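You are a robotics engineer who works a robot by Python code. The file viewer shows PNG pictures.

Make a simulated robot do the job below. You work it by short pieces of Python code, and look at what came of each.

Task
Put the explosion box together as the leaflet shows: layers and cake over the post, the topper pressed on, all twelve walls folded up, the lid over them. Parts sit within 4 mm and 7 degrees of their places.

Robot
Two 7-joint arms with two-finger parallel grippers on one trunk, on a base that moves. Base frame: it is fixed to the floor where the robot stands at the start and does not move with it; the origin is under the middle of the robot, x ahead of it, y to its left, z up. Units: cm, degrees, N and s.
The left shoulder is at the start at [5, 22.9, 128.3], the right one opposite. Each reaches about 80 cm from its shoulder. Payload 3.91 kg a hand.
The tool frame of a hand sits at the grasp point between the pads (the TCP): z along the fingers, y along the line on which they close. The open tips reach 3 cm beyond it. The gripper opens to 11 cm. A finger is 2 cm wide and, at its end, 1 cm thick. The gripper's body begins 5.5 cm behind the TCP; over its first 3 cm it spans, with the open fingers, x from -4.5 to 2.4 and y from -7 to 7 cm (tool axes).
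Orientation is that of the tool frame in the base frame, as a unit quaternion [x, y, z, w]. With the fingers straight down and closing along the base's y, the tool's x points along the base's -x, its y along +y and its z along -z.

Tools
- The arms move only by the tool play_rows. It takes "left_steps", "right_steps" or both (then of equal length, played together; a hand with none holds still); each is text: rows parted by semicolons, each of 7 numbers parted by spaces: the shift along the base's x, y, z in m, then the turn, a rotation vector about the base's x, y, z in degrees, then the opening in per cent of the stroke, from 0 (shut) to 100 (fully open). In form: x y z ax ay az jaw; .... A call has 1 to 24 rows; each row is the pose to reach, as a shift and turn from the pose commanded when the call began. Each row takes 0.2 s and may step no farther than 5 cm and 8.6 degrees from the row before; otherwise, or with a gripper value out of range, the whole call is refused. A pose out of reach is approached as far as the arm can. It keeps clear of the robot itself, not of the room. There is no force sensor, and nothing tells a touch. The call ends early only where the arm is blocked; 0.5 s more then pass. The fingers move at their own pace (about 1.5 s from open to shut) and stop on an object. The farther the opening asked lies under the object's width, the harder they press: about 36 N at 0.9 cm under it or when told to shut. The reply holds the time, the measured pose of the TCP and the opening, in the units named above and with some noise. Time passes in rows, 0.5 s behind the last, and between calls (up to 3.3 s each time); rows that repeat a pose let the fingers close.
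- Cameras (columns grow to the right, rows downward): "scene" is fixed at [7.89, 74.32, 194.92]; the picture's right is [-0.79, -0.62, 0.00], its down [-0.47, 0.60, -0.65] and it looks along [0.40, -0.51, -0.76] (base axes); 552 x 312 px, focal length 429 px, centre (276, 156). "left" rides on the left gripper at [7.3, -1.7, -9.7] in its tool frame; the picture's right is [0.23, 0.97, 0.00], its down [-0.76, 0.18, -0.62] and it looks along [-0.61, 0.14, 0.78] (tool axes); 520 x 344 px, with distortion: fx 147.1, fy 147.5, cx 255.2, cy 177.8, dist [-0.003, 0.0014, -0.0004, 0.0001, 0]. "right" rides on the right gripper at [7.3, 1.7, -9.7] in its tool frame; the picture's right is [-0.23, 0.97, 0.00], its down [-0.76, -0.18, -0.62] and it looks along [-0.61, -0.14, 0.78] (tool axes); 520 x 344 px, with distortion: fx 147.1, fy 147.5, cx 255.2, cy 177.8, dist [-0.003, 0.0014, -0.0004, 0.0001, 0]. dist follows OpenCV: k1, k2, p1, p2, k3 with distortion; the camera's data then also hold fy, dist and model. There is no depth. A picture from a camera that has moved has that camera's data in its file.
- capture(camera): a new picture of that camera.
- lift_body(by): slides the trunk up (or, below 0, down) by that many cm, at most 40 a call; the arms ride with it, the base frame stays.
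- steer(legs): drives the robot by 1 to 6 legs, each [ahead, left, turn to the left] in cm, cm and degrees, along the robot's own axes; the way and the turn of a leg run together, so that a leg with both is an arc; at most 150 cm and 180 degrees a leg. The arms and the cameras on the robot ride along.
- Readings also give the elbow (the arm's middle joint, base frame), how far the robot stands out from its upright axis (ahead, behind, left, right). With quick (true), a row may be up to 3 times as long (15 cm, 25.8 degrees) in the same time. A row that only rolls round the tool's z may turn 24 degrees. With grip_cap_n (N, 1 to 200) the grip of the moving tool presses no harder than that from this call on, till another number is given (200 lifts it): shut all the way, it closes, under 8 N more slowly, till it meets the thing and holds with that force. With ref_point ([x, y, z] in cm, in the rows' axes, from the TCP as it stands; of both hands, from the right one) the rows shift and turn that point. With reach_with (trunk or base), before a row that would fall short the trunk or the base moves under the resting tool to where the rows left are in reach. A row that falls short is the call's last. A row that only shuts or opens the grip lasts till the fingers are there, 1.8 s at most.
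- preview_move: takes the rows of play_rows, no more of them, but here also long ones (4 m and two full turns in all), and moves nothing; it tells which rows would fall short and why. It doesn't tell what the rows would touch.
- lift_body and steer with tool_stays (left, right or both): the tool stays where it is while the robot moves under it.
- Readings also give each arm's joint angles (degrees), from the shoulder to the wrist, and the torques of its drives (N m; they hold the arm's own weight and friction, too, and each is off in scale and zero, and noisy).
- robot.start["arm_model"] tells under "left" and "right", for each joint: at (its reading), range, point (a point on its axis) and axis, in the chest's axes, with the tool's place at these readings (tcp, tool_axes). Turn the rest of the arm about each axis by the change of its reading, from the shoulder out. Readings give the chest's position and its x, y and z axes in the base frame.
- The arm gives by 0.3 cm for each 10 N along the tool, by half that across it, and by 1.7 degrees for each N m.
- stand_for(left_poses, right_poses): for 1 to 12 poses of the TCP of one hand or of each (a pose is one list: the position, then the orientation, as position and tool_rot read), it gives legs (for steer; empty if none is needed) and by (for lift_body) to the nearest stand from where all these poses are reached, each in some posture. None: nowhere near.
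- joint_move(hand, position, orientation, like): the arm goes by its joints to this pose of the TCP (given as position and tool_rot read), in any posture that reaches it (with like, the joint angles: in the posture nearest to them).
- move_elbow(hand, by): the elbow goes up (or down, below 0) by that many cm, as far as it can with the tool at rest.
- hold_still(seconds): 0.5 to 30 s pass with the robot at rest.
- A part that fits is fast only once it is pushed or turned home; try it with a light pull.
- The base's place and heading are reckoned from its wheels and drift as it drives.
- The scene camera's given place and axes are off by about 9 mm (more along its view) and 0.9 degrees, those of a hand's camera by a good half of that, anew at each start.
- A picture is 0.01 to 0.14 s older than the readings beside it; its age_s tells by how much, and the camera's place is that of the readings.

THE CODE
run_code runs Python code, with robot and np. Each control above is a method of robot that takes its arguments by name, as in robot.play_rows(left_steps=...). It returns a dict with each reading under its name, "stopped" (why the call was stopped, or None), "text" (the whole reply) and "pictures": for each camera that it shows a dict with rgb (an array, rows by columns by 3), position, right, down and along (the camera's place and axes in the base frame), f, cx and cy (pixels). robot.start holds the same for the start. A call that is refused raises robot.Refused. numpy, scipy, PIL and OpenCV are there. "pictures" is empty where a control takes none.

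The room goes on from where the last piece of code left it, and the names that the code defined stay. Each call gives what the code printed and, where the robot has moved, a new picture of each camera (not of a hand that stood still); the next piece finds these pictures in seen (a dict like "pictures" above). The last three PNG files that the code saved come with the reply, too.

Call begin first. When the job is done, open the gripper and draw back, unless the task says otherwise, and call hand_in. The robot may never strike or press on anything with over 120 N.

Request:
begin()

```text
The code runs in /workdir/runs/start0.
time_s: 0.0
left_position: [47.74, 13.6, 111.85]
left_tool_rot: [0.0, 1.0, -0.001, 0.0]
left_finger_gap: 11.0
left_joint angles: [90.6, 34.6, -86.2, 95.8, -89.0, 94.1, -118.7]
left_joint torques: [13.68, -0.38, 6.29, 0.65, 0.05, -0.05, 0.06]
left_elbow: [31.8, 39.21, 128.69]
right_position: [49.38, -29.78, 101.39]
right_tool_rot: [0.0, 1.0, -0.001, 0.0]
right_finger_gap: 11.0
right_joint angles: [45.8, -20.8, 38.1, 91.1, -44.7, -115.2, -40.2]
right_joint torques: [13.01, -0.46, -4.74, 4.3, 0.0, 0.14, -0.06]
right_elbow: [27.37, -13.3, 108.84]
trunk travel left (down, up): [-50.3, 0.0]
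robot x, y, heading: [0.22, 0.5, 0.1]
stands out: [54.1, 29.5, 45.1, 36.9]
chest position: [-0.16, 0.05, 128.32]
chest axes: [[1.0, 0.0, 0.0], [0.0, 1.0, 0.0], [0.0, 0.0, 1.0]]
at 0 s; pictures: scene, right, left
```

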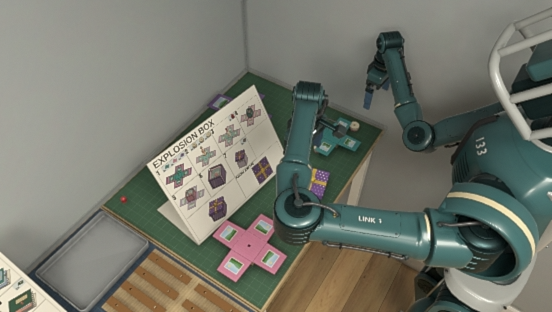

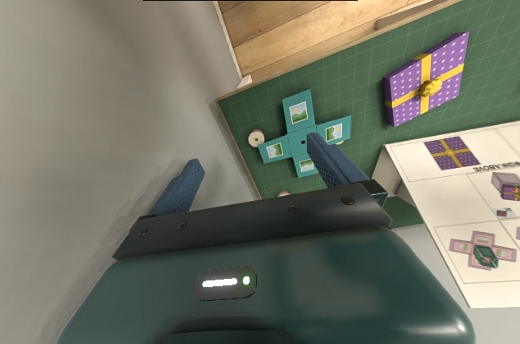

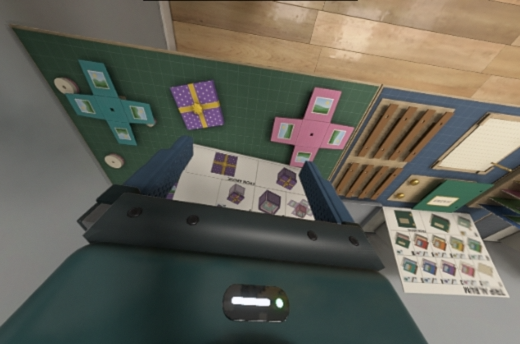

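```python
import numpy as np, cv2
from PIL import Image
s=robot.start
print({k:(v if k not in('pictures','text') else None) for k,v in s.items()})
for k,p in s['pictures'].items():
    print(k,{a:b for a,b in p.items() if a!='rgb'})
im=Image.fromarray(s['pictures']['scene']['rgb'])
im.crop((90,50,400,312)).resize((1240,1048),Image.LANCZOS).save('a.png')
Image.fromarray(s['pictures']['left']['rgb']).resize((1560,1032),Image.LANCZOS).save('b.png')
Image.fromarray(s['pictures']['right']['rgb']).resize((1560,1032),Image.LANCZOS).save('c.png')
```

```text
{'stopped': None, 'text': None, 'time_s': 0.0, 'left_position': [47.74, 13.6, 111.85], 'left_tool_rot': [0.0, 1.0, -0.001, 0.0], 'left_finger_gap': 11.0, 'left_joint angles': [90.6, 34.6, -86.2, 95.8, -89.0, 94.1, -118.7], 'left_joint torques': [13.68, -0.38, 6.29, 0.65, 0.05, -0.05, 0.06], 'left_elbow': [31.8, 39.21, 128.69], 'right_position': [49.38, -29.78, 101.39], 'right_tool_rot': [0.0, 1.0, -0.001, 0.0], 'right_finger_gap': 11.0, 'right_joint angles': [45.8, -20.8, 38.1, 91.1, -44.7, -115.2, -40.2], 'right_joint torques': [13.01, -0.46, -4.74, 4.3, 0.0, 0.14, -0.06], 'right_elbow': [27.37, -13.3, 108.84], 'trunk travel left (down, up)': [-50.3, 0.0], 'robot x, y, heading': [0.22, 0.5, 0.1], 'stands out': [54.1, 29.5, 45.1, 36.9], 'chest position': [-0.16, 0.05, 128.32], 'chest axes': [[1.0, 0.0, 0.0], [0.0, 1.0, 0.0], [0.0, 0.0, 1.0]], 'pictures': None, 'arm_model': {'left': {'at': [90.64, 34.58, -86.19, 95.85, -89.04, 94.09, -118.67], 'range': [[-66.0, 170.0], [-23.0, 147.0], [-147.0, 147.0], [2.0, 144.0], [-164.0, 164.0], [-115.0, 115.0], [-172.0, 172.0]], 'point': [[5.0, 16.46, 0.0], [5.0, 22.9, 0.0], [12.66, 28.18, 0.09], [31.65, 38.85, 0.43], [38.0, 31.41, 1.15], [47.77, 13.56, 2.6], [47.77, 13.56, -2.9]], 'axis':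 [[0.0, -1.0, 0.0], [-0.0111, 0.0, 0.9999], [-0.8233, -0.5676, -0.0092], [0.0488, -0.0547, -0.9973], [-0.4787, 0.875, -0.0714], [0.8773, 0.48, -0.0001], [0.0001, 0.0, 1.0]], 'slides': [False, False, False, False, False, False, False], 'tcp': [47.77, 13.56, -16.4], 'tool_axes': [[-1.0, -0.0003, 0.0001], [-0.0003, 1.0, 0.0], [-0.0001, 0.0, -1.0]]}, 'right': {'at': [45.82, -20.8, 38.06, 91.13, -44.73, -115.17, -40.15], 'range': [[-66.0, 170.0], [-23.0, 147.0], [-147.0, 147.0], [2.0, 144.0], [-164.0, 164.0], [-115.0, 115.0], [-172.0, 172.0]], 'point': [[5.0, -16.46, 0.0], [5.0, -22.9, 0.0], [11.23, -19.6, -6.06], [27.19, -13.04, -19.37], [35.21, -17.96, -16.58], [49.33, -29.85, -7.92], [49.33, -29.85, -13.42]], 'axis': [[0.0, -1.0, 0.0], [-0.697, 0.0, -0.7171], [0.6704, 0.3551, -0.6515], [-0.2292, -0.736, -0.637], [0.6924, -0.5832, 0.4248], [-0.6443, -0.7648, 0.0002], [-0.0005, 0.0002, -1.0]], 'slides': [False, False, False, False, False, False, False], 'tcp': [49.32, -29.85, -26.92], 'tool_axes': [[-1.0, -0.0007, 0.0005], [-0.0007, 1.0, 0.0002], [-0.0005, 0.0002, -1.0]]}}}
scene {'position': array([  7.89,  74.32, 194.92]), 'right': array([-0.7851, -0.6193,  0.    ]), 'down': array([-0.4732,  0.5998, -0.6452]), 'along': array([ 0.3996, -0.5066, -0.764 ]), 'f': 428.6, 'cx': 276.0, 'cy': 156.0, 'age_s': 0.045}
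right {'position': array([ 42.06, -28.24, 111.19]), 'right': array([ 2.266e-01,  9.740e-01, -1.000e-04]), 'down': array([ 0.7615, -0.1771,  0.6236]), 'along': array([ 0.6073, -0.1414, -0.7818]), 'f': 147.1, 'cx': 255.2, 'cy': 177.8, 'fy': 147.5, 'dist': array([-0.003 ,  0.0014, -0.0004,  0.0001,  0.    ]), 'model': 'radial', 'age_s': 0.031}
left {'position': array([ 40.33,  11.95, 121.61]), 'right': array([-0.2287,  0.9735, -0.0015]), 'down': array([0.7612, 0.1797, 0.623 ]), 'along': array([ 0.6068,  0.1413, -0.7822]), 'f': 147.1, 'cx': 255.2, 'cy': 177.8, 'fy': 147.5, 'dist': array([-0.003 ,  0.0014, -0.0004,  0.0001,  0.    ]), 'model': 'radial', 'age_s': 0.028}
at 0 s; pictures: a.png, b.png, c.png
```

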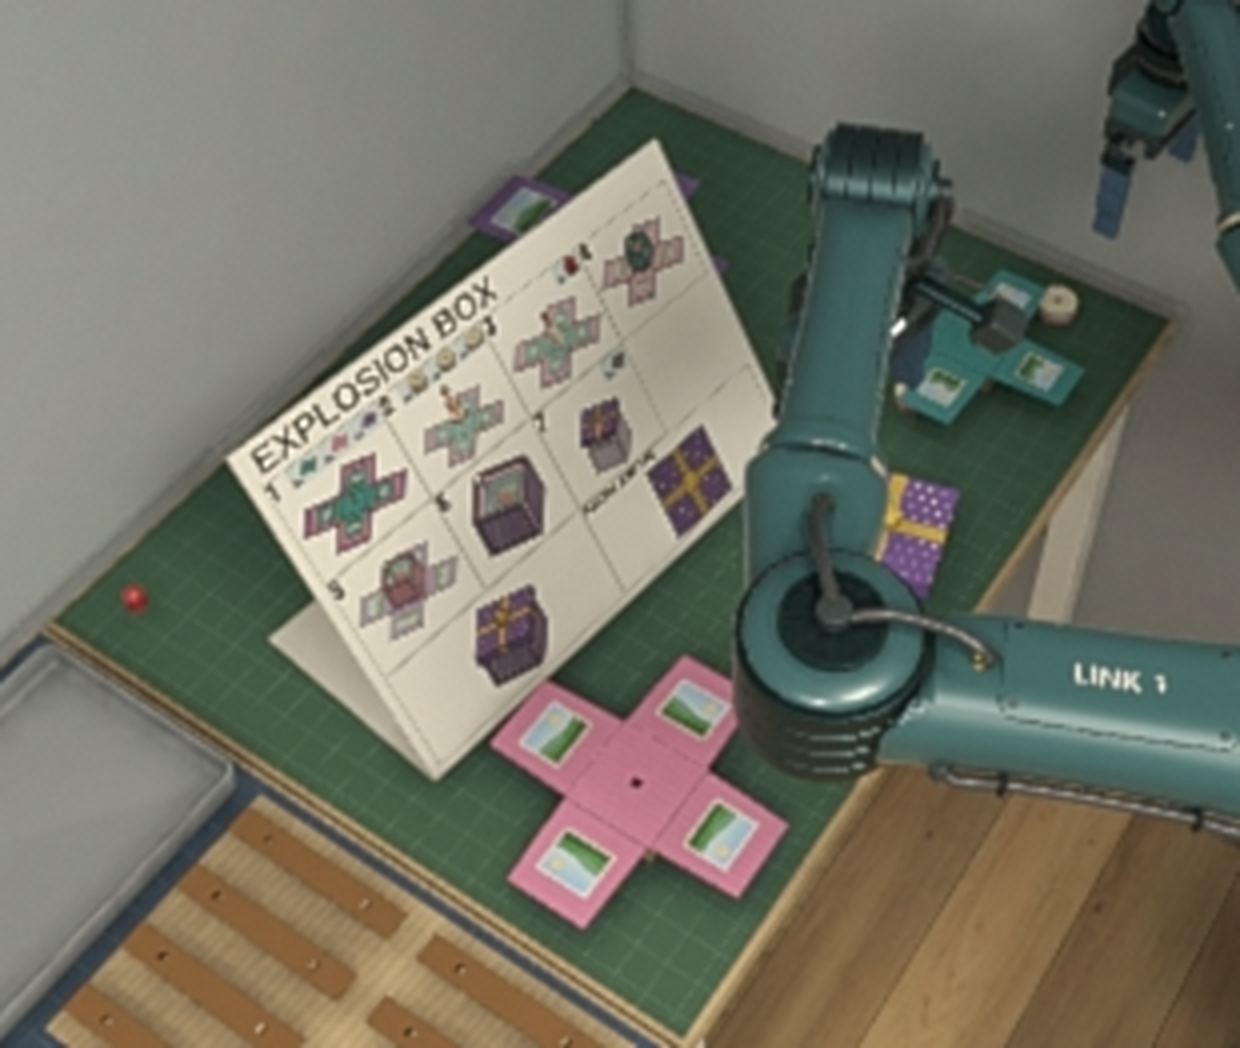

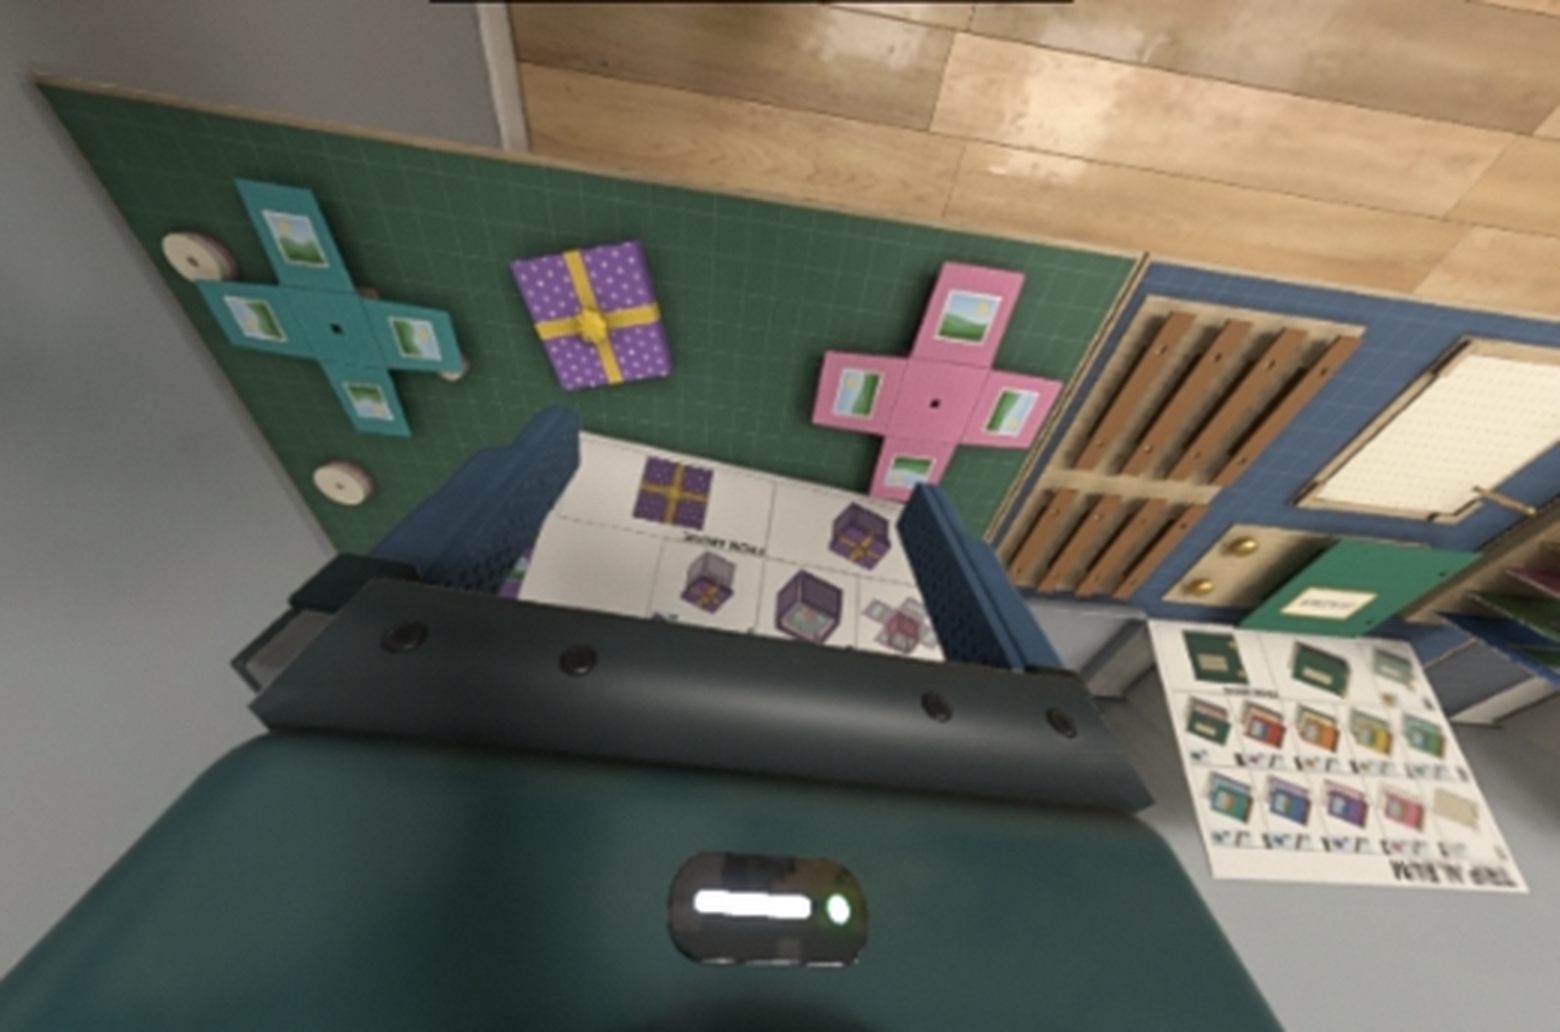

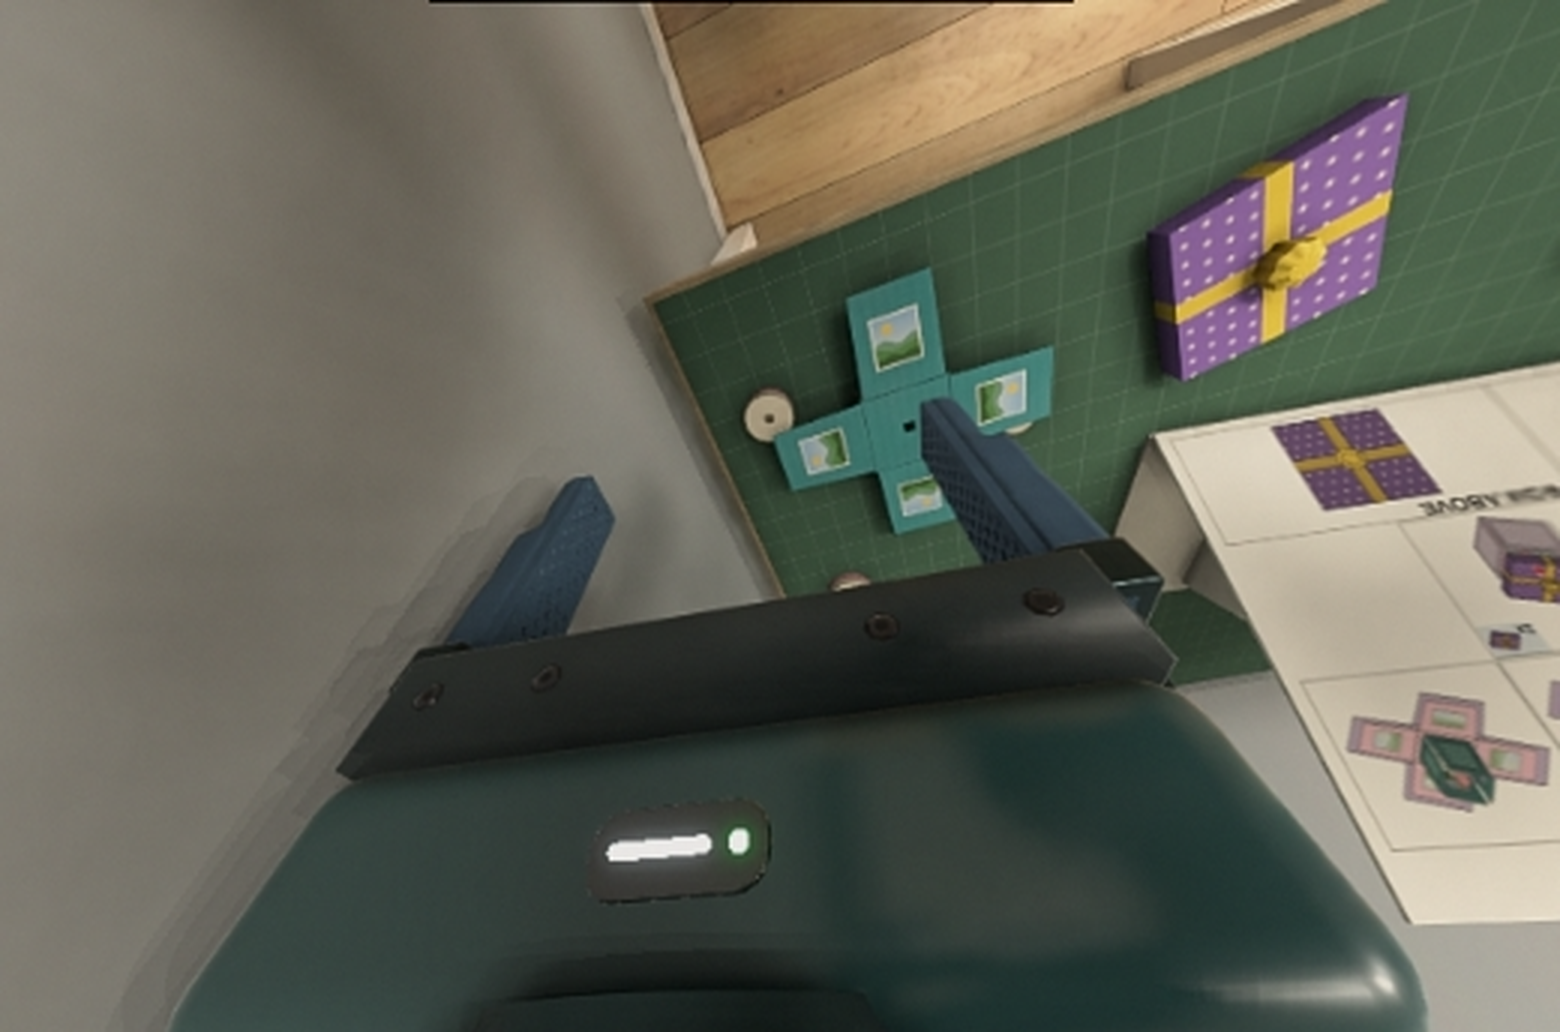

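```python
from scipy.spatial.transform import Rotation as R
import time
def ray(p,u,v):
    if 'dist' in p:
        K=np.array([[p['f'],0,p['cx']],[0,p['fy'],p['cy']],[0,0,1]])
        x,y=cv2.undistortPoints(np.array([[[u,v]]],float),K,np.array(p['dist']))[0,0]
    else:
        x,y=(u-p['cx'])/p['f'],(v-p['cy'])/p['f']
    d=x*np.array(p['right'])+y*np.array(p['down'])+np.array(p['along'])
    return np.array(p['position'],float),d/np.linalg.norm(d)
def onz(p,u,v,z):
    o,d=ray(p,u,v); return o+d*(z-o[2])/d[2]
def tri(obs):
    A=np.zeros((3,3));b=np.zeros(3);rs=[]
    for p,u,v in obs:
        o,d=ray(p,u,v);M=np.eye(3)-np.outer(d,d);A+=M;b+=M@o;rs.append((o,M))
    X=np.linalg.solve(A,b)
    return X,[round(float(np.linalg.norm(M@(X-o))),2) for o,M in rs]
def proj(p,X):
    X=np.atleast_2d(np.array(X,float))-p['position']
    c=np.stack([X@p['right'],X@p['down'],X@p['along']],1)
    x=c[:,0]/c[:,2];y=c[:,1]/c[:,2]
    if 'dist' in p:
        k1,k2,p1,p2,k3=p['dist'];r2=x*x+y*y;f=1+k1*r2+k2*r2*r2+k3*r2**3
        x,y=x*f+2*p1*x*y+p2*(r2+2*x*x),y*f+p1*(r2+2*y*y)+2*p2*x*y
    return np.stack([x*p['f']+p['cx'],y*p.get('fy',p['f'])+p['cy']],1)
P0=s['pictures'];L,Rr,S=P0['left'],P0['right'],P0['scene']
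def q(x,y,k=3): return ((x+.5)/k-.5,(y+.5)/k-.5)
def qs(x,y): return ((x+.5)/4-.5+90,(y+.5)/4-.5+50)
np.set_printoptions(precision=2,suppress=True,linewidth=150)
print('teal hole',tri([(L,*q(336,328)),(Rr,*q(909,427))]))
print('pink hole',tri([(L,*q(935,403)),(S,*qs(636,783))]))
print('corner',tri([(L,*q(33,76)),(Rr,*q(648,299)),(S,*qs(1175,318))]))
print('corner2',tri([(L,*q(1143,255)),(S,*qs(688,1040))]))
print('cake',tri([(L,*q(192,261)),(Rr,*q(768,418)),(S,*qs(1060,298))]))
print('bow',tri([(L,*q(593,326)),(Rr,*q(1295,262))]))
print('leaf corner',tri([(L,*q(580,432)),(Rr,*q(1155,436))]))
```

```text
teal hole (array([ 57.93, -21.39,  81.58]), [0.13, 0.13])
pink hole (array([52.43, 31.07, 81.28]), [0.13, 0.13])
corner (array([ 45.88, -37.36,  79.13]), [0.53, 0.33, 0.81])
corner2 (array([37.77, 42.85, 79.21]), [0.08, 0.08])
cake (array([ 54.86, -31.2 ,  81.13]), [0.61, 0.16, 0.76])
bow (array([52.49,  0.01, 82.21]), [0.22, 0.22])
leaf corner (array([64.14, -2.2 , 79.54]), [0.13, 0.13])
at 0 s; pictures: none, as the robot has not moved
```

```python
print('leaf top R',tri([(S,*qs(657,139)),(Rr,*q(1411,922))]))
for n,pt in dict(leafBL=(437,778),leafback=(268,638),backR=(632,88),backL=(47,627),topper=(134,598),purple1=(470,220),purple2=(515,177),purple3=(698,183),purple4=(727,265)).items():
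    print(n,onz(S,*qs(*pt),79.3))
print('leaf TL',onz(S,*qs(228,457),103))
def ortho(p,z,xr,yr,ppc=10):
    xs=np.arange(xr[1],xr[0],-1/ppc);ys=np.arange(yr[1],yr[0],-1/ppc)
    Y,X=np.meshgrid(ys,xs)
    pts=np.stack([X.ravel(),Y.ravel(),np.full(X.size,z)],1)
    uv=proj(p,pts).astype(np.float32)
    bad=((pts-p['position'])@p['along'])<0.1
    uv[bad]=-10
    return cv2.remap(np.ascontiguousarray(p['rgb']),uv[:,0].reshape(X.shape),uv[:,1].reshape(X.shape),cv2.INTER_CUBIC)
def grid(img,xr,yr,ppc,step=5,col=(255,255,0)):
    img=img.copy()
    for x in np.arange(np.ceil(xr[0]/step)*step,xr[1],step):
        r=int(round((xr[1]-x)*ppc));cv2.line(img,(0,r),(8,r),col,1);cv2.putText(img,'%g'%x,(9,r+4),0,0.4,col,1)
        for y in np.arange(np.ceil(yr[0]/step)*step,yr[1],step):
            c=int(round((yr[1]-y)*ppc));cv2.drawMarker(img,(c,r),col,cv2.MARKER_CROSS,5,1)
    for y in np.arange(np.ceil(yr[0]/step)*step,yr[1],step):
        c=int(round((yr[1]-y)*ppc));cv2.putText(img,'%g'%y,(c-8,12),0,0.4,col,1)
    return img
def save(img,n): Image.fromarray(img).save(n)
xr,yr=(30,115),(-45,60)
save(grid(ortho(S,79.3,xr,yr),xr,yr,10),'a.png')
save(grid(ortho(L,79.3,xr,yr),xr,yr,10),'b.png')
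```

```text
leaf top R (array([ 77.97,  -3.28, 106.07]), [0.21, 0.21])
leafBL [65.09 39.27 79.3 ]
leafback [84.55 38.73 79.3 ]
backR [106.77 -31.62  79.3 ]
backL [99.28 49.02 79.3 ]
topper [96.05 42.89 79.3 ]
purple1 [105.97  -6.33  79.3 ]
purple2 [106.83 -13.67  79.3 ]
purple3 [ 91.81 -24.38  79.3 ]
purple4 [ 82.23 -17.06  79.3 ]
leaf TL [ 82.28  37.75 103.  ]
at 0 s; pictures: a.png, b.png
```

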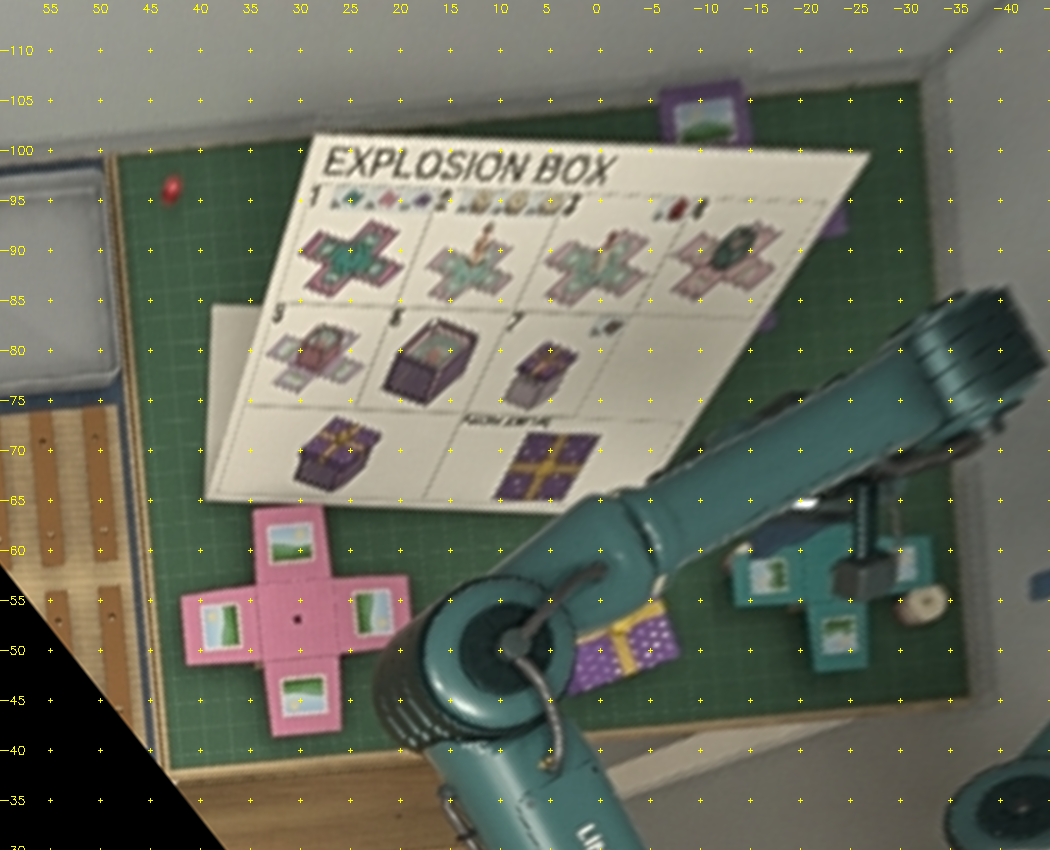

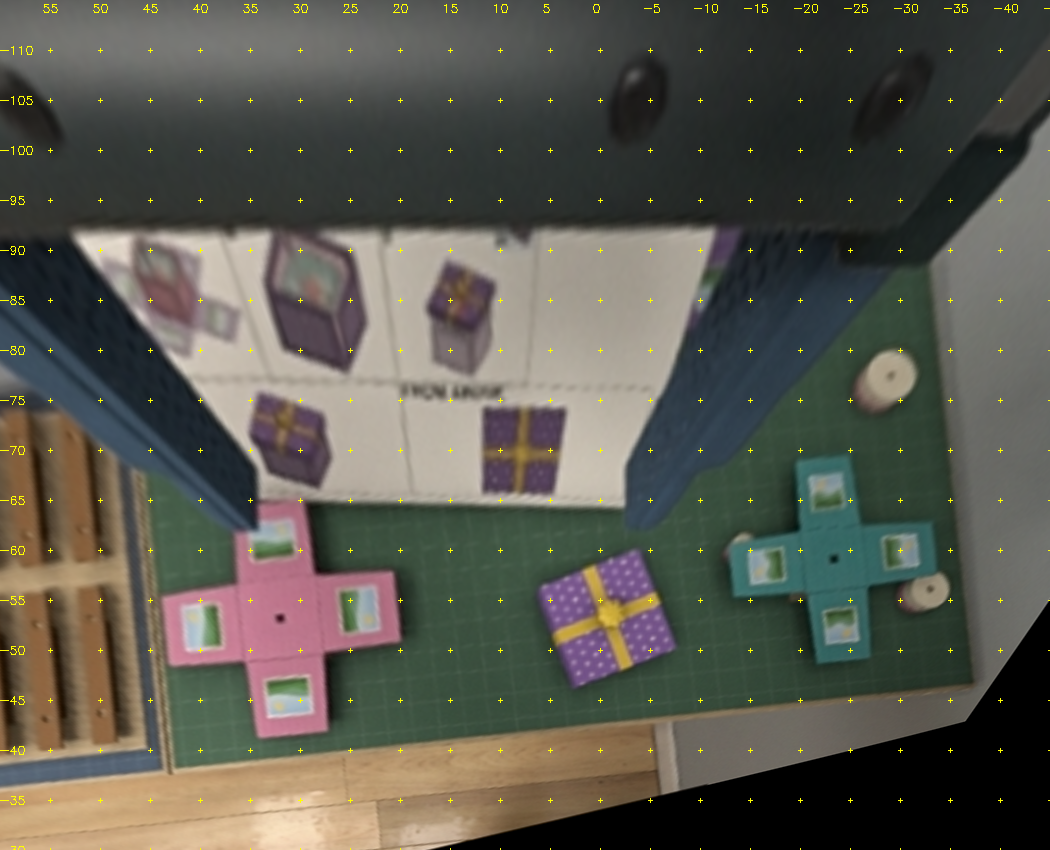

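```python
from scipy.optimize import least_squares
AM=s['arm_model']
ST={k:v for k,v in s.items() if k not in('pictures','text','arm_model')}
def upd(r):
    for k,v in r.items():
        if k not in('pictures','text'): ST[k]=v
    return r
def pos(h): return np.array(ST[h+'_position'],float)
def rot(h): return R.from_quat(ST[h+'_tool_rot'])
def qj(h): return np.array(ST[h+'_joint angles'],float)
def fk(h,qq):
    m=AM[h];Rm=np.eye(3);t=np.zeros(3);pts=[]
    for i in range(7):
        p=np.array(m['point'][i]);a=np.array(m['axis'][i]);a=a/np.linalg.norm(a)
        pts.append(Rm@p+t)
        Ri=R.from_rotvec(a*np.radians(qq[i]-m['at'][i])).as_matrix()
        t=Rm@(p-Ri@p)+t;Rm=Rm@Ri
    return Rm@np.array(m['tcp'])+t,Rm@np.array(m['tool_axes']).T,np.array(pts)
def fkb(h,qq,chest=None):
    c,A=chest if chest is not None else (np.array(ST['chest position']),np.array(ST['chest axes']).T)
    p,Rm,pts=fk(h,qq);return A@p+c,A@Rm,pts@A.T+c
def ik(h,p,Ro,q0=None,chest=None,w=0.003,margin=3):
    q0=qj(h) if q0 is None else np.array(q0,float)
    rg=np.array(AM[h]['range']);lo=rg[:,0]+margin;hi=rg[:,1]-margin
    def f(qq):
        pp,Rm,_=fkb(h,qq,chest)
        return np.r_[pp-p,np.degrees(R.from_matrix(Rm@Ro.as_matrix().T).as_rotvec())*0.5,w*(qq-q0)]
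    r=least_squares(f,np.clip(q0,lo+.1,hi-.1),bounds=(lo,hi))
    return r.x,float(np.linalg.norm(r.fun[:6]))
def ori(z,x):
    z=np.array(z,float);z/=np.linalg.norm(z);x=np.array(x,float);x-=z*(x@z);x/=np.linalg.norm(x)
    return R.from_matrix(np.stack([x,np.cross(z,x),z],1))
CMD={h:[pos(h),rot(h),100.] for h in('left','right')}
def sync(h=None):
    for hh in ([h] if h else ['left','right']): CMD[hh][0]=pos(hh);CMD[hh][1]=rot(hh)
def mkrows(h,wps,step=3.,astep=7.):
    p0,R0,j0=CMD[h];rows=[];pc,Rc,jc=p0,R0,j0
    for wp in wps:
        p,Ro,j=(list(wp)+[None,None])[:3]
        p=pc if p is None else np.array(p,float);Ro=Rc if Ro is None else Ro;j=jc if j is None else j
        rv=(Ro*Rc.inv()).as_rotvec()
        n=max(1,int(np.ceil(max(np.linalg.norm(p-pc)/step,np.degrees(np.linalg.norm(rv))/astep)-1e-6)))
        for i in range(1,n+1): rows.append((pc+(p-pc)*i/n,R.from_rotvec(rv*i/n)*Rc,j))
        pc,Rc,jc=p,Ro,j
    return rows
def rowtxt(h,rows):
    p0,R0,_=CMD[h]
    return ';'.join('%.5f %.5f %.5f %.3f %.3f %.3f %.2f'%(*((p-p0)/100),*np.degrees((Ro*R0.inv()).as_rotvec()),j) for p,Ro,j in rows)
def show(h):
    p=pos(h);e=np.degrees((rot(h)*CMD[h][1].inv()).as_rotvec())
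    print(h,'p',p,'err',p-CMD[h][0],'rerr',e,'gap',ST[h+'_finger_gap'],'q',qj(h),'elb',ST[h+'_elbow'])
LAST={}
def playrows(h,rows,v=True,**kw):
    for i in range(0,len(rows),24):
        ch=rows[i:i+24]
        r=upd(robot.play_rows(**{h+'_steps':rowtxt(h,ch)},**kw));LAST['r']=r
        CMD[h]=list(ch[-1])
        if r['stopped']:
            print('STOPPED',r['stopped']);print(r['text']);show(h);sync(h);raise RuntimeError('stopped')
    if v: show(h)
    return r
def go(h,*wps,step=3.,astep=7.,v=True,**kw): return playrows(h,mkrows(h,wps,step,astep),v,**kw)
def prev(h,*wps):
    rows=mkrows(h,wps,1e3,1e3)
    r=robot.preview_move(**{h+'_steps':rowtxt(h,rows)});print(r['text']);return r
def cap(h):
    r=robot.capture(camera=h);upd(r);return r['pictures'][h]
for h in ('left','right'): print(fkb(h,qj(h))[0],pos(h))
Rl=ori([0.893,0,-0.45],[0,0,-1])
prev('left',([58,18,108],Rl))
print(ik('left',np.array([58,18,108]),Rl))
Rl2=ori([0.893,0,-0.45],[0,0,1])
print(ik('left',np.array([58,18,103]),Rl2))
```

```text
[ 47.61  13.64 111.88] [ 47.74  13.6  111.85]
[ 49.14 -29.79 101.36] [ 49.38 -29.78 101.39]
left hand would fall short: row 1 (row 1: joint 5 at its end (1 is at the shoulder); short by 0.5 cm and 2.0 degrees; another posture of the arm reaches the last pose; with reach_with the robot looks for a place from which the rows are in reach)
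(array([ 114.58,   27.03, -144.  ,  109.13, -161.  ,   55.08,  -53.28]), 1.2736051456267345)
(array([ 107.94,   23.35, -144.  ,  104.06, -161.  ,   56.29,  128.47]), 2.85414657039998)
at 0 s; pictures: scene
```

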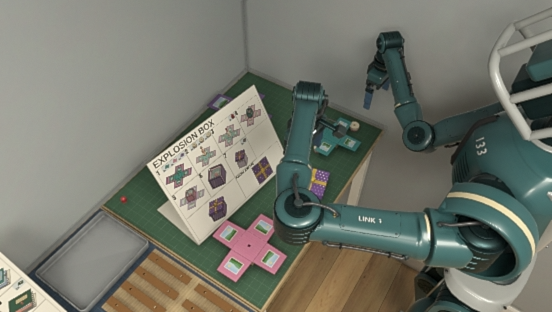

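```python
DOWN=R.from_quat([0,1,0,0])
def tilt(t,yaw=0,roll=0): return R.from_euler('z',yaw,degrees=True)*R.from_euler('y',-t,degrees=True)*DOWN*R.from_euler('z',roll,degrees=True)
print(tilt(50).as_matrix())
print(ik('left',np.array([67,26,106]),tilt(50,-10)))
r=prev('left',([67,26,106],tilt(50,-10)))
```

```text
[[-0.64  0.    0.77]
 [ 0.    1.    0.  ]
 [-0.77  0.   -0.64]]
(array([  77.62,   45.92,  -89.29,   80.35, -129.07,   37.72, -137.13]), 0.0020336108311859455)
every row is in reach
at 0 s; pictures: scene
```

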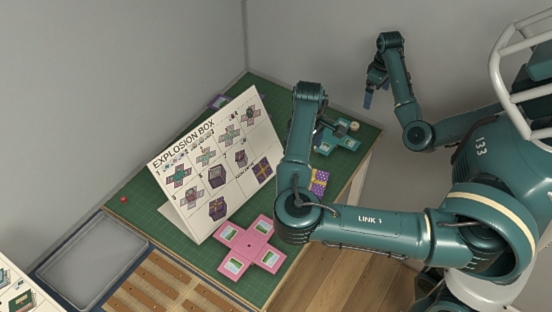

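```python
go('left',([67,26,106],tilt(50,-10)))
p=cap('left')
def rect(p,o,ex,ey,w,h,ppc):
    U,V=np.meshgrid(np.arange(0,w,1/ppc),np.arange(0,h,1/ppc))
    pts=np.array(o)+U.reshape(-1,1)*np.array(ex)+V.reshape(-1,1)*np.array(ey)
    uv=proj(p,pts).astype(np.float32)
    uv[((pts-p['position'])@p['along'])<0.1]=-10
    return cv2.remap(np.ascontiguousarray(p['rgb']),uv[:,0].reshape(U.shape),uv[:,1].reshape(U.shape),cv2.INTER_CUBIC)
save(rect(p,[79,40,107],[-0.02,-1,0],[-0.45,0,-0.893],45,32,30),'a.png')
```

```text
left p [ 67.1   26.11 106.1 ] err [0.1  0.11 0.1 ] rerr [ 0.04  0.11 -0.12] gap 11.0 q [  76.4   46.3  -87.1   80.6 -128.7   38.5 -138.8] elb [27.16, 43.98, 123.01]
at 2 s; pictures: scene, left, a.png
```

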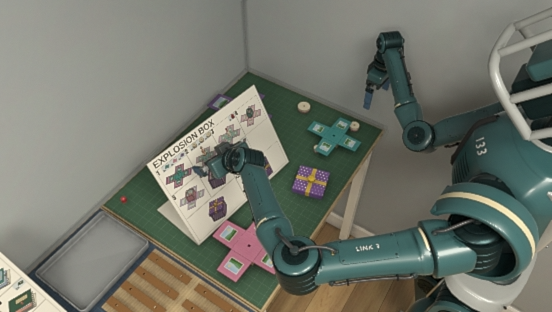

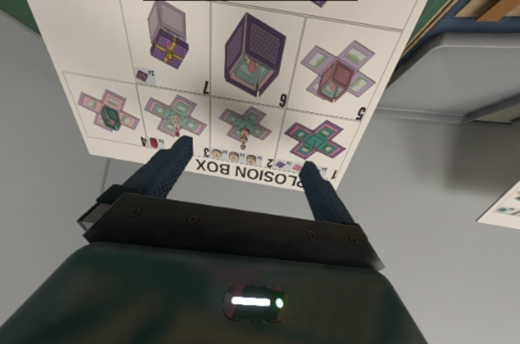

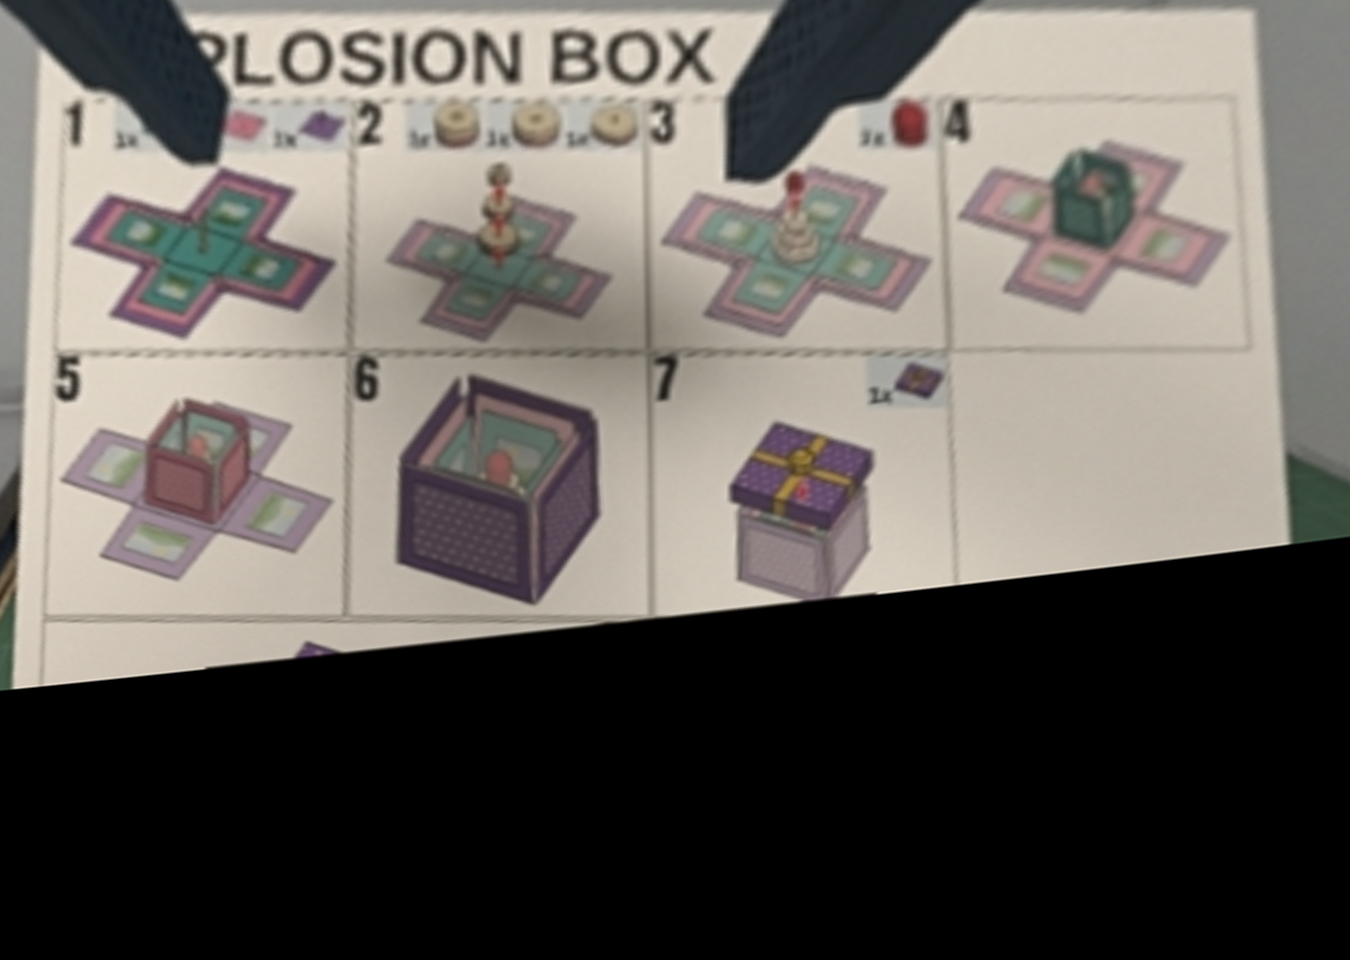

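```python
go('left',([70,30,109],tilt(55,-10)))
p=cap('left')
save(rect(p,[79,40,107],[-0.02,-1,0],[-0.45,0,-0.893],33,16,45),'a.png')
```

```text
left p [ 70.03  29.96 108.94] err [ 0.03 -0.04 -0.06] rerr [-0.04  0.02  0.15] gap 11.0 q [  78.1   46.7  -86.3   73.  -122.7   31.7 -147.5] elb [27.12, 44.22, 123.79]
at 3 s; pictures: scene, left, a.png
```

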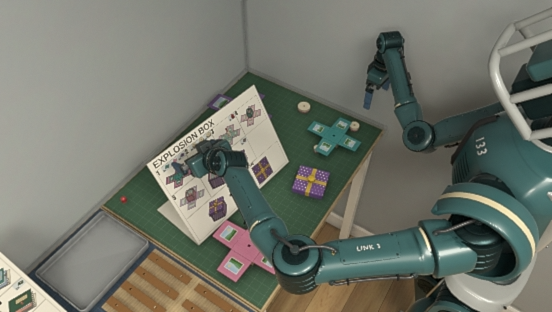

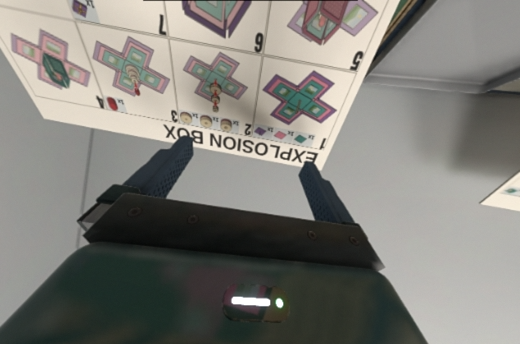

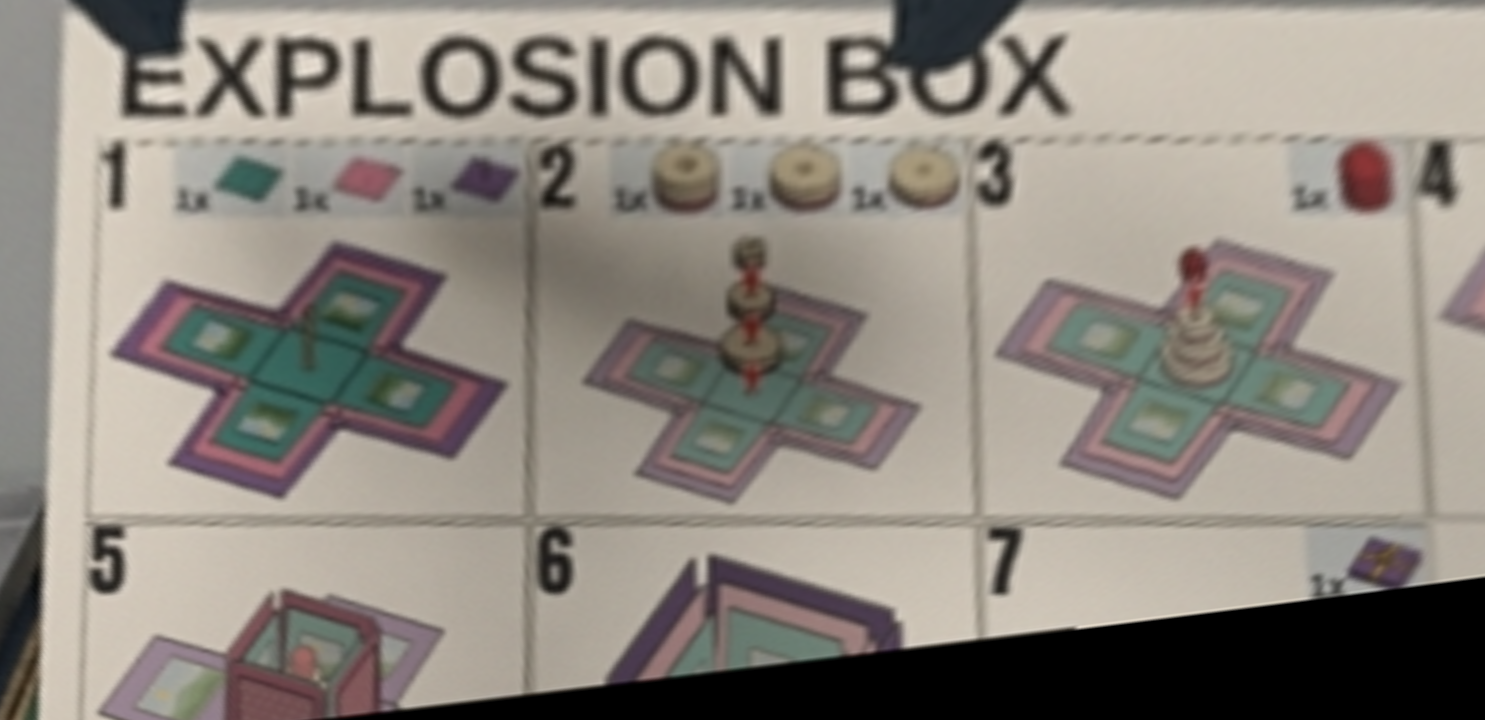

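```python
go('left',([52,28,110],tilt(10,0)))
print(ik('right',np.array([68,-18,104]),tilt(25,0)))
r=prev('right',([52,-20,104],None),([68,-18,104],tilt(25,0)))
```

```text
left p [ 51.93  27.87 110.03] err [-0.07 -0.13  0.03] rerr [ 0.12  0.13 -0.1 ] gap 11.0 q [  89.1   53.2  -88.6   95.4  -97.2   83.5 -137.6] elb [25.17, 46.23, 128.21]
(array([ 58.44, -20.  ,  29.54,  56.31, -31.75, -81.19, -11.42]), 0.0022852942060063238)
right hand would fall short: row 1, 2 (row 1: the arm would meet the robot's body; short by 10.5 cm and 0.0 degrees; another posture of the arm reaches the last pose; with reach_with the robot looks for a place from which the rows are in reach)
at 5 s; pictures: scene, left
```

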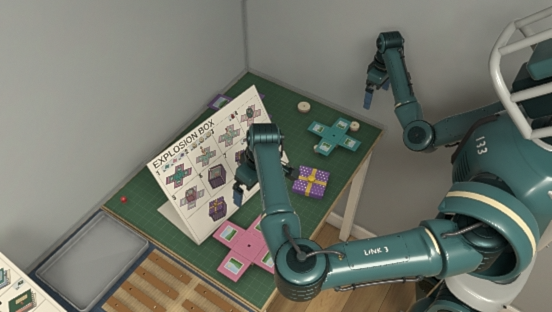

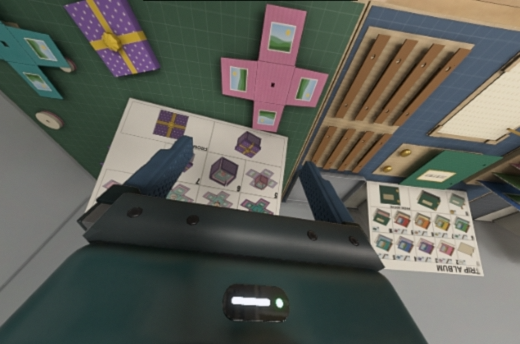

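```python
r=prev('right',([60,-28,103],tilt(15,0)),([70,-22,105],tilt(30,0)))
r=prev('right',([60,-28,103],tilt(15,0)),([74,-18,108],tilt(35,0)))
```

```text
every row is in reach
every row is in reach
at 5 s; pictures: scene
```

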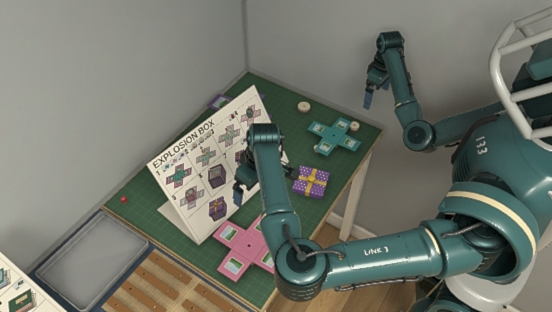

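```python
r=prev('right',([58,-26,103],tilt(12,0)),([74,-18,107],tilt(35,0)))
if 'every row' in r['text']:
    go('right',([58,-26,103],tilt(12,0)),([74,-18,107],tilt(35,0)))
    pr1=cap('right')
    xr,yr=(50,112),(-40,20)
    save(grid(ortho(pr1,79.3,xr,yr,16),xr,yr,16),'a.png')
```

```text
every row is in reach
right p [ 73.76 -17.98 107.08] err [-0.24  0.02  0.08] rerr [ 0.   -0.17  0.  ] gap 11.0 q [ 64.4 -11.2  16.5  42.4 -18.7 -69.7  -2.8] elb [33.51, -17.52, 117.03]
at 8 s; pictures: scene, right, a.png
```

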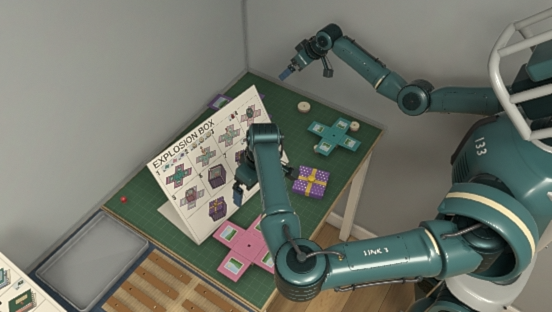

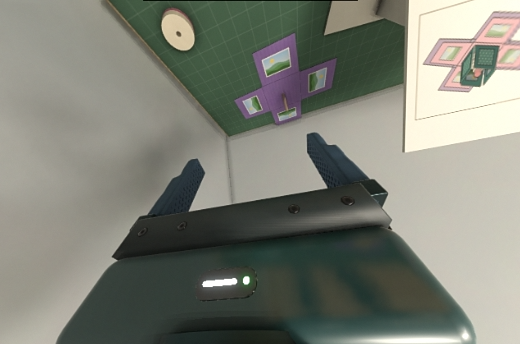

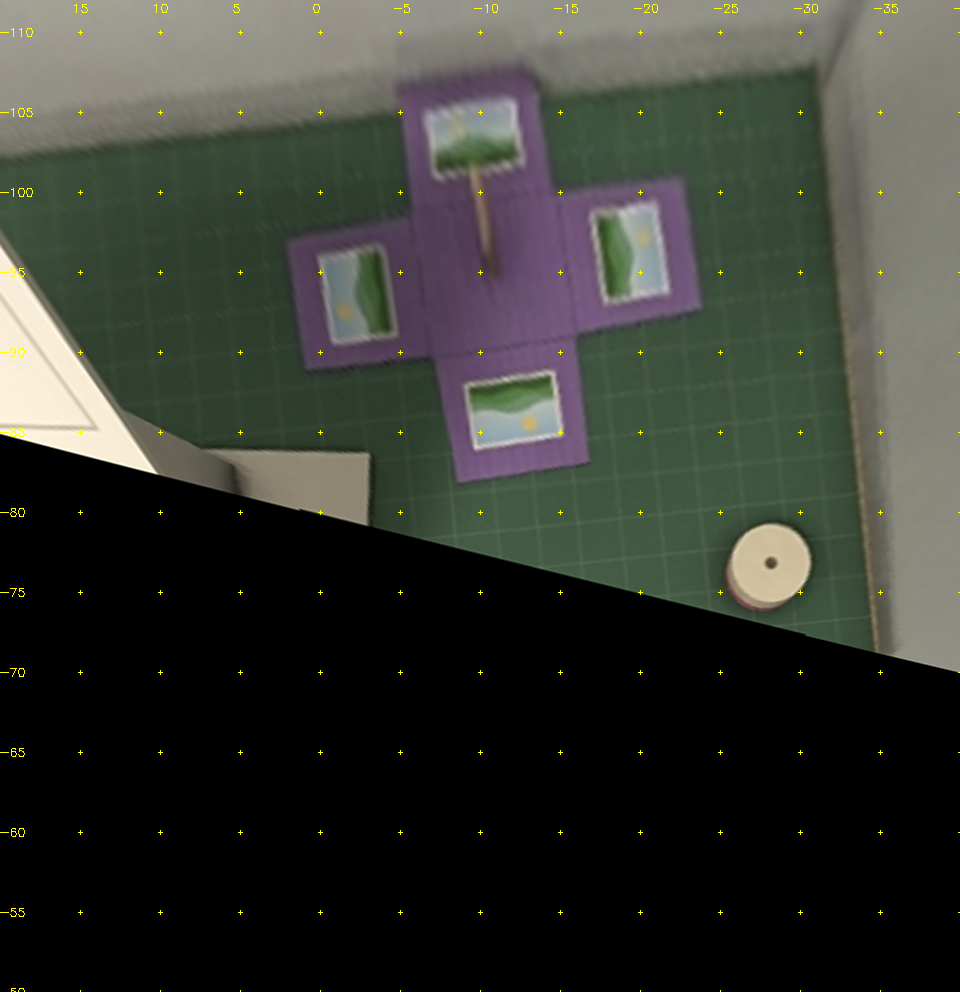

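```python
def zoom(p,box,k=6,gridstep=10):
    im=np.array(Image.fromarray(p['rgb']).crop(box).resize(((box[2]-box[0])*k,(box[3]-box[1])*k),Image.BICUBIC))
    for u in range(int(np.ceil(box[0]/gridstep))*gridstep,box[2],gridstep):
        c=int((u-box[0]+.5)*k);cv2.line(im,(c,0),(c,6),(255,255,0),1);cv2.putText(im,str(u),(c-10,18),0,0.35,(255,255,0),1)
    for v in range(int(np.ceil(box[1]/gridstep))*gridstep,box[3],gridstep):
        c=int((v-box[1]+.5)*k);cv2.line(im,(0,c),(6,c),(255,255,0),1);cv2.putText(im,str(v),(8,c+4),0,0.35,(255,255,0),1)
    return im
def uz(box,k,x,y): return ((x+.5)/k-.5+box[0],(y+.5)/k-.5+box[1])
save(zoom(pr1,(220,20,350,140),8),'a.png')
sc=seen['scene']
save(zoom(sc,(280,90,390,210),8),'b.png')
save(zoom(sc,(200,205,300,290),8),'c.png')
```

```text
at 8 s; pictures: a.png, b.png, c.png
```

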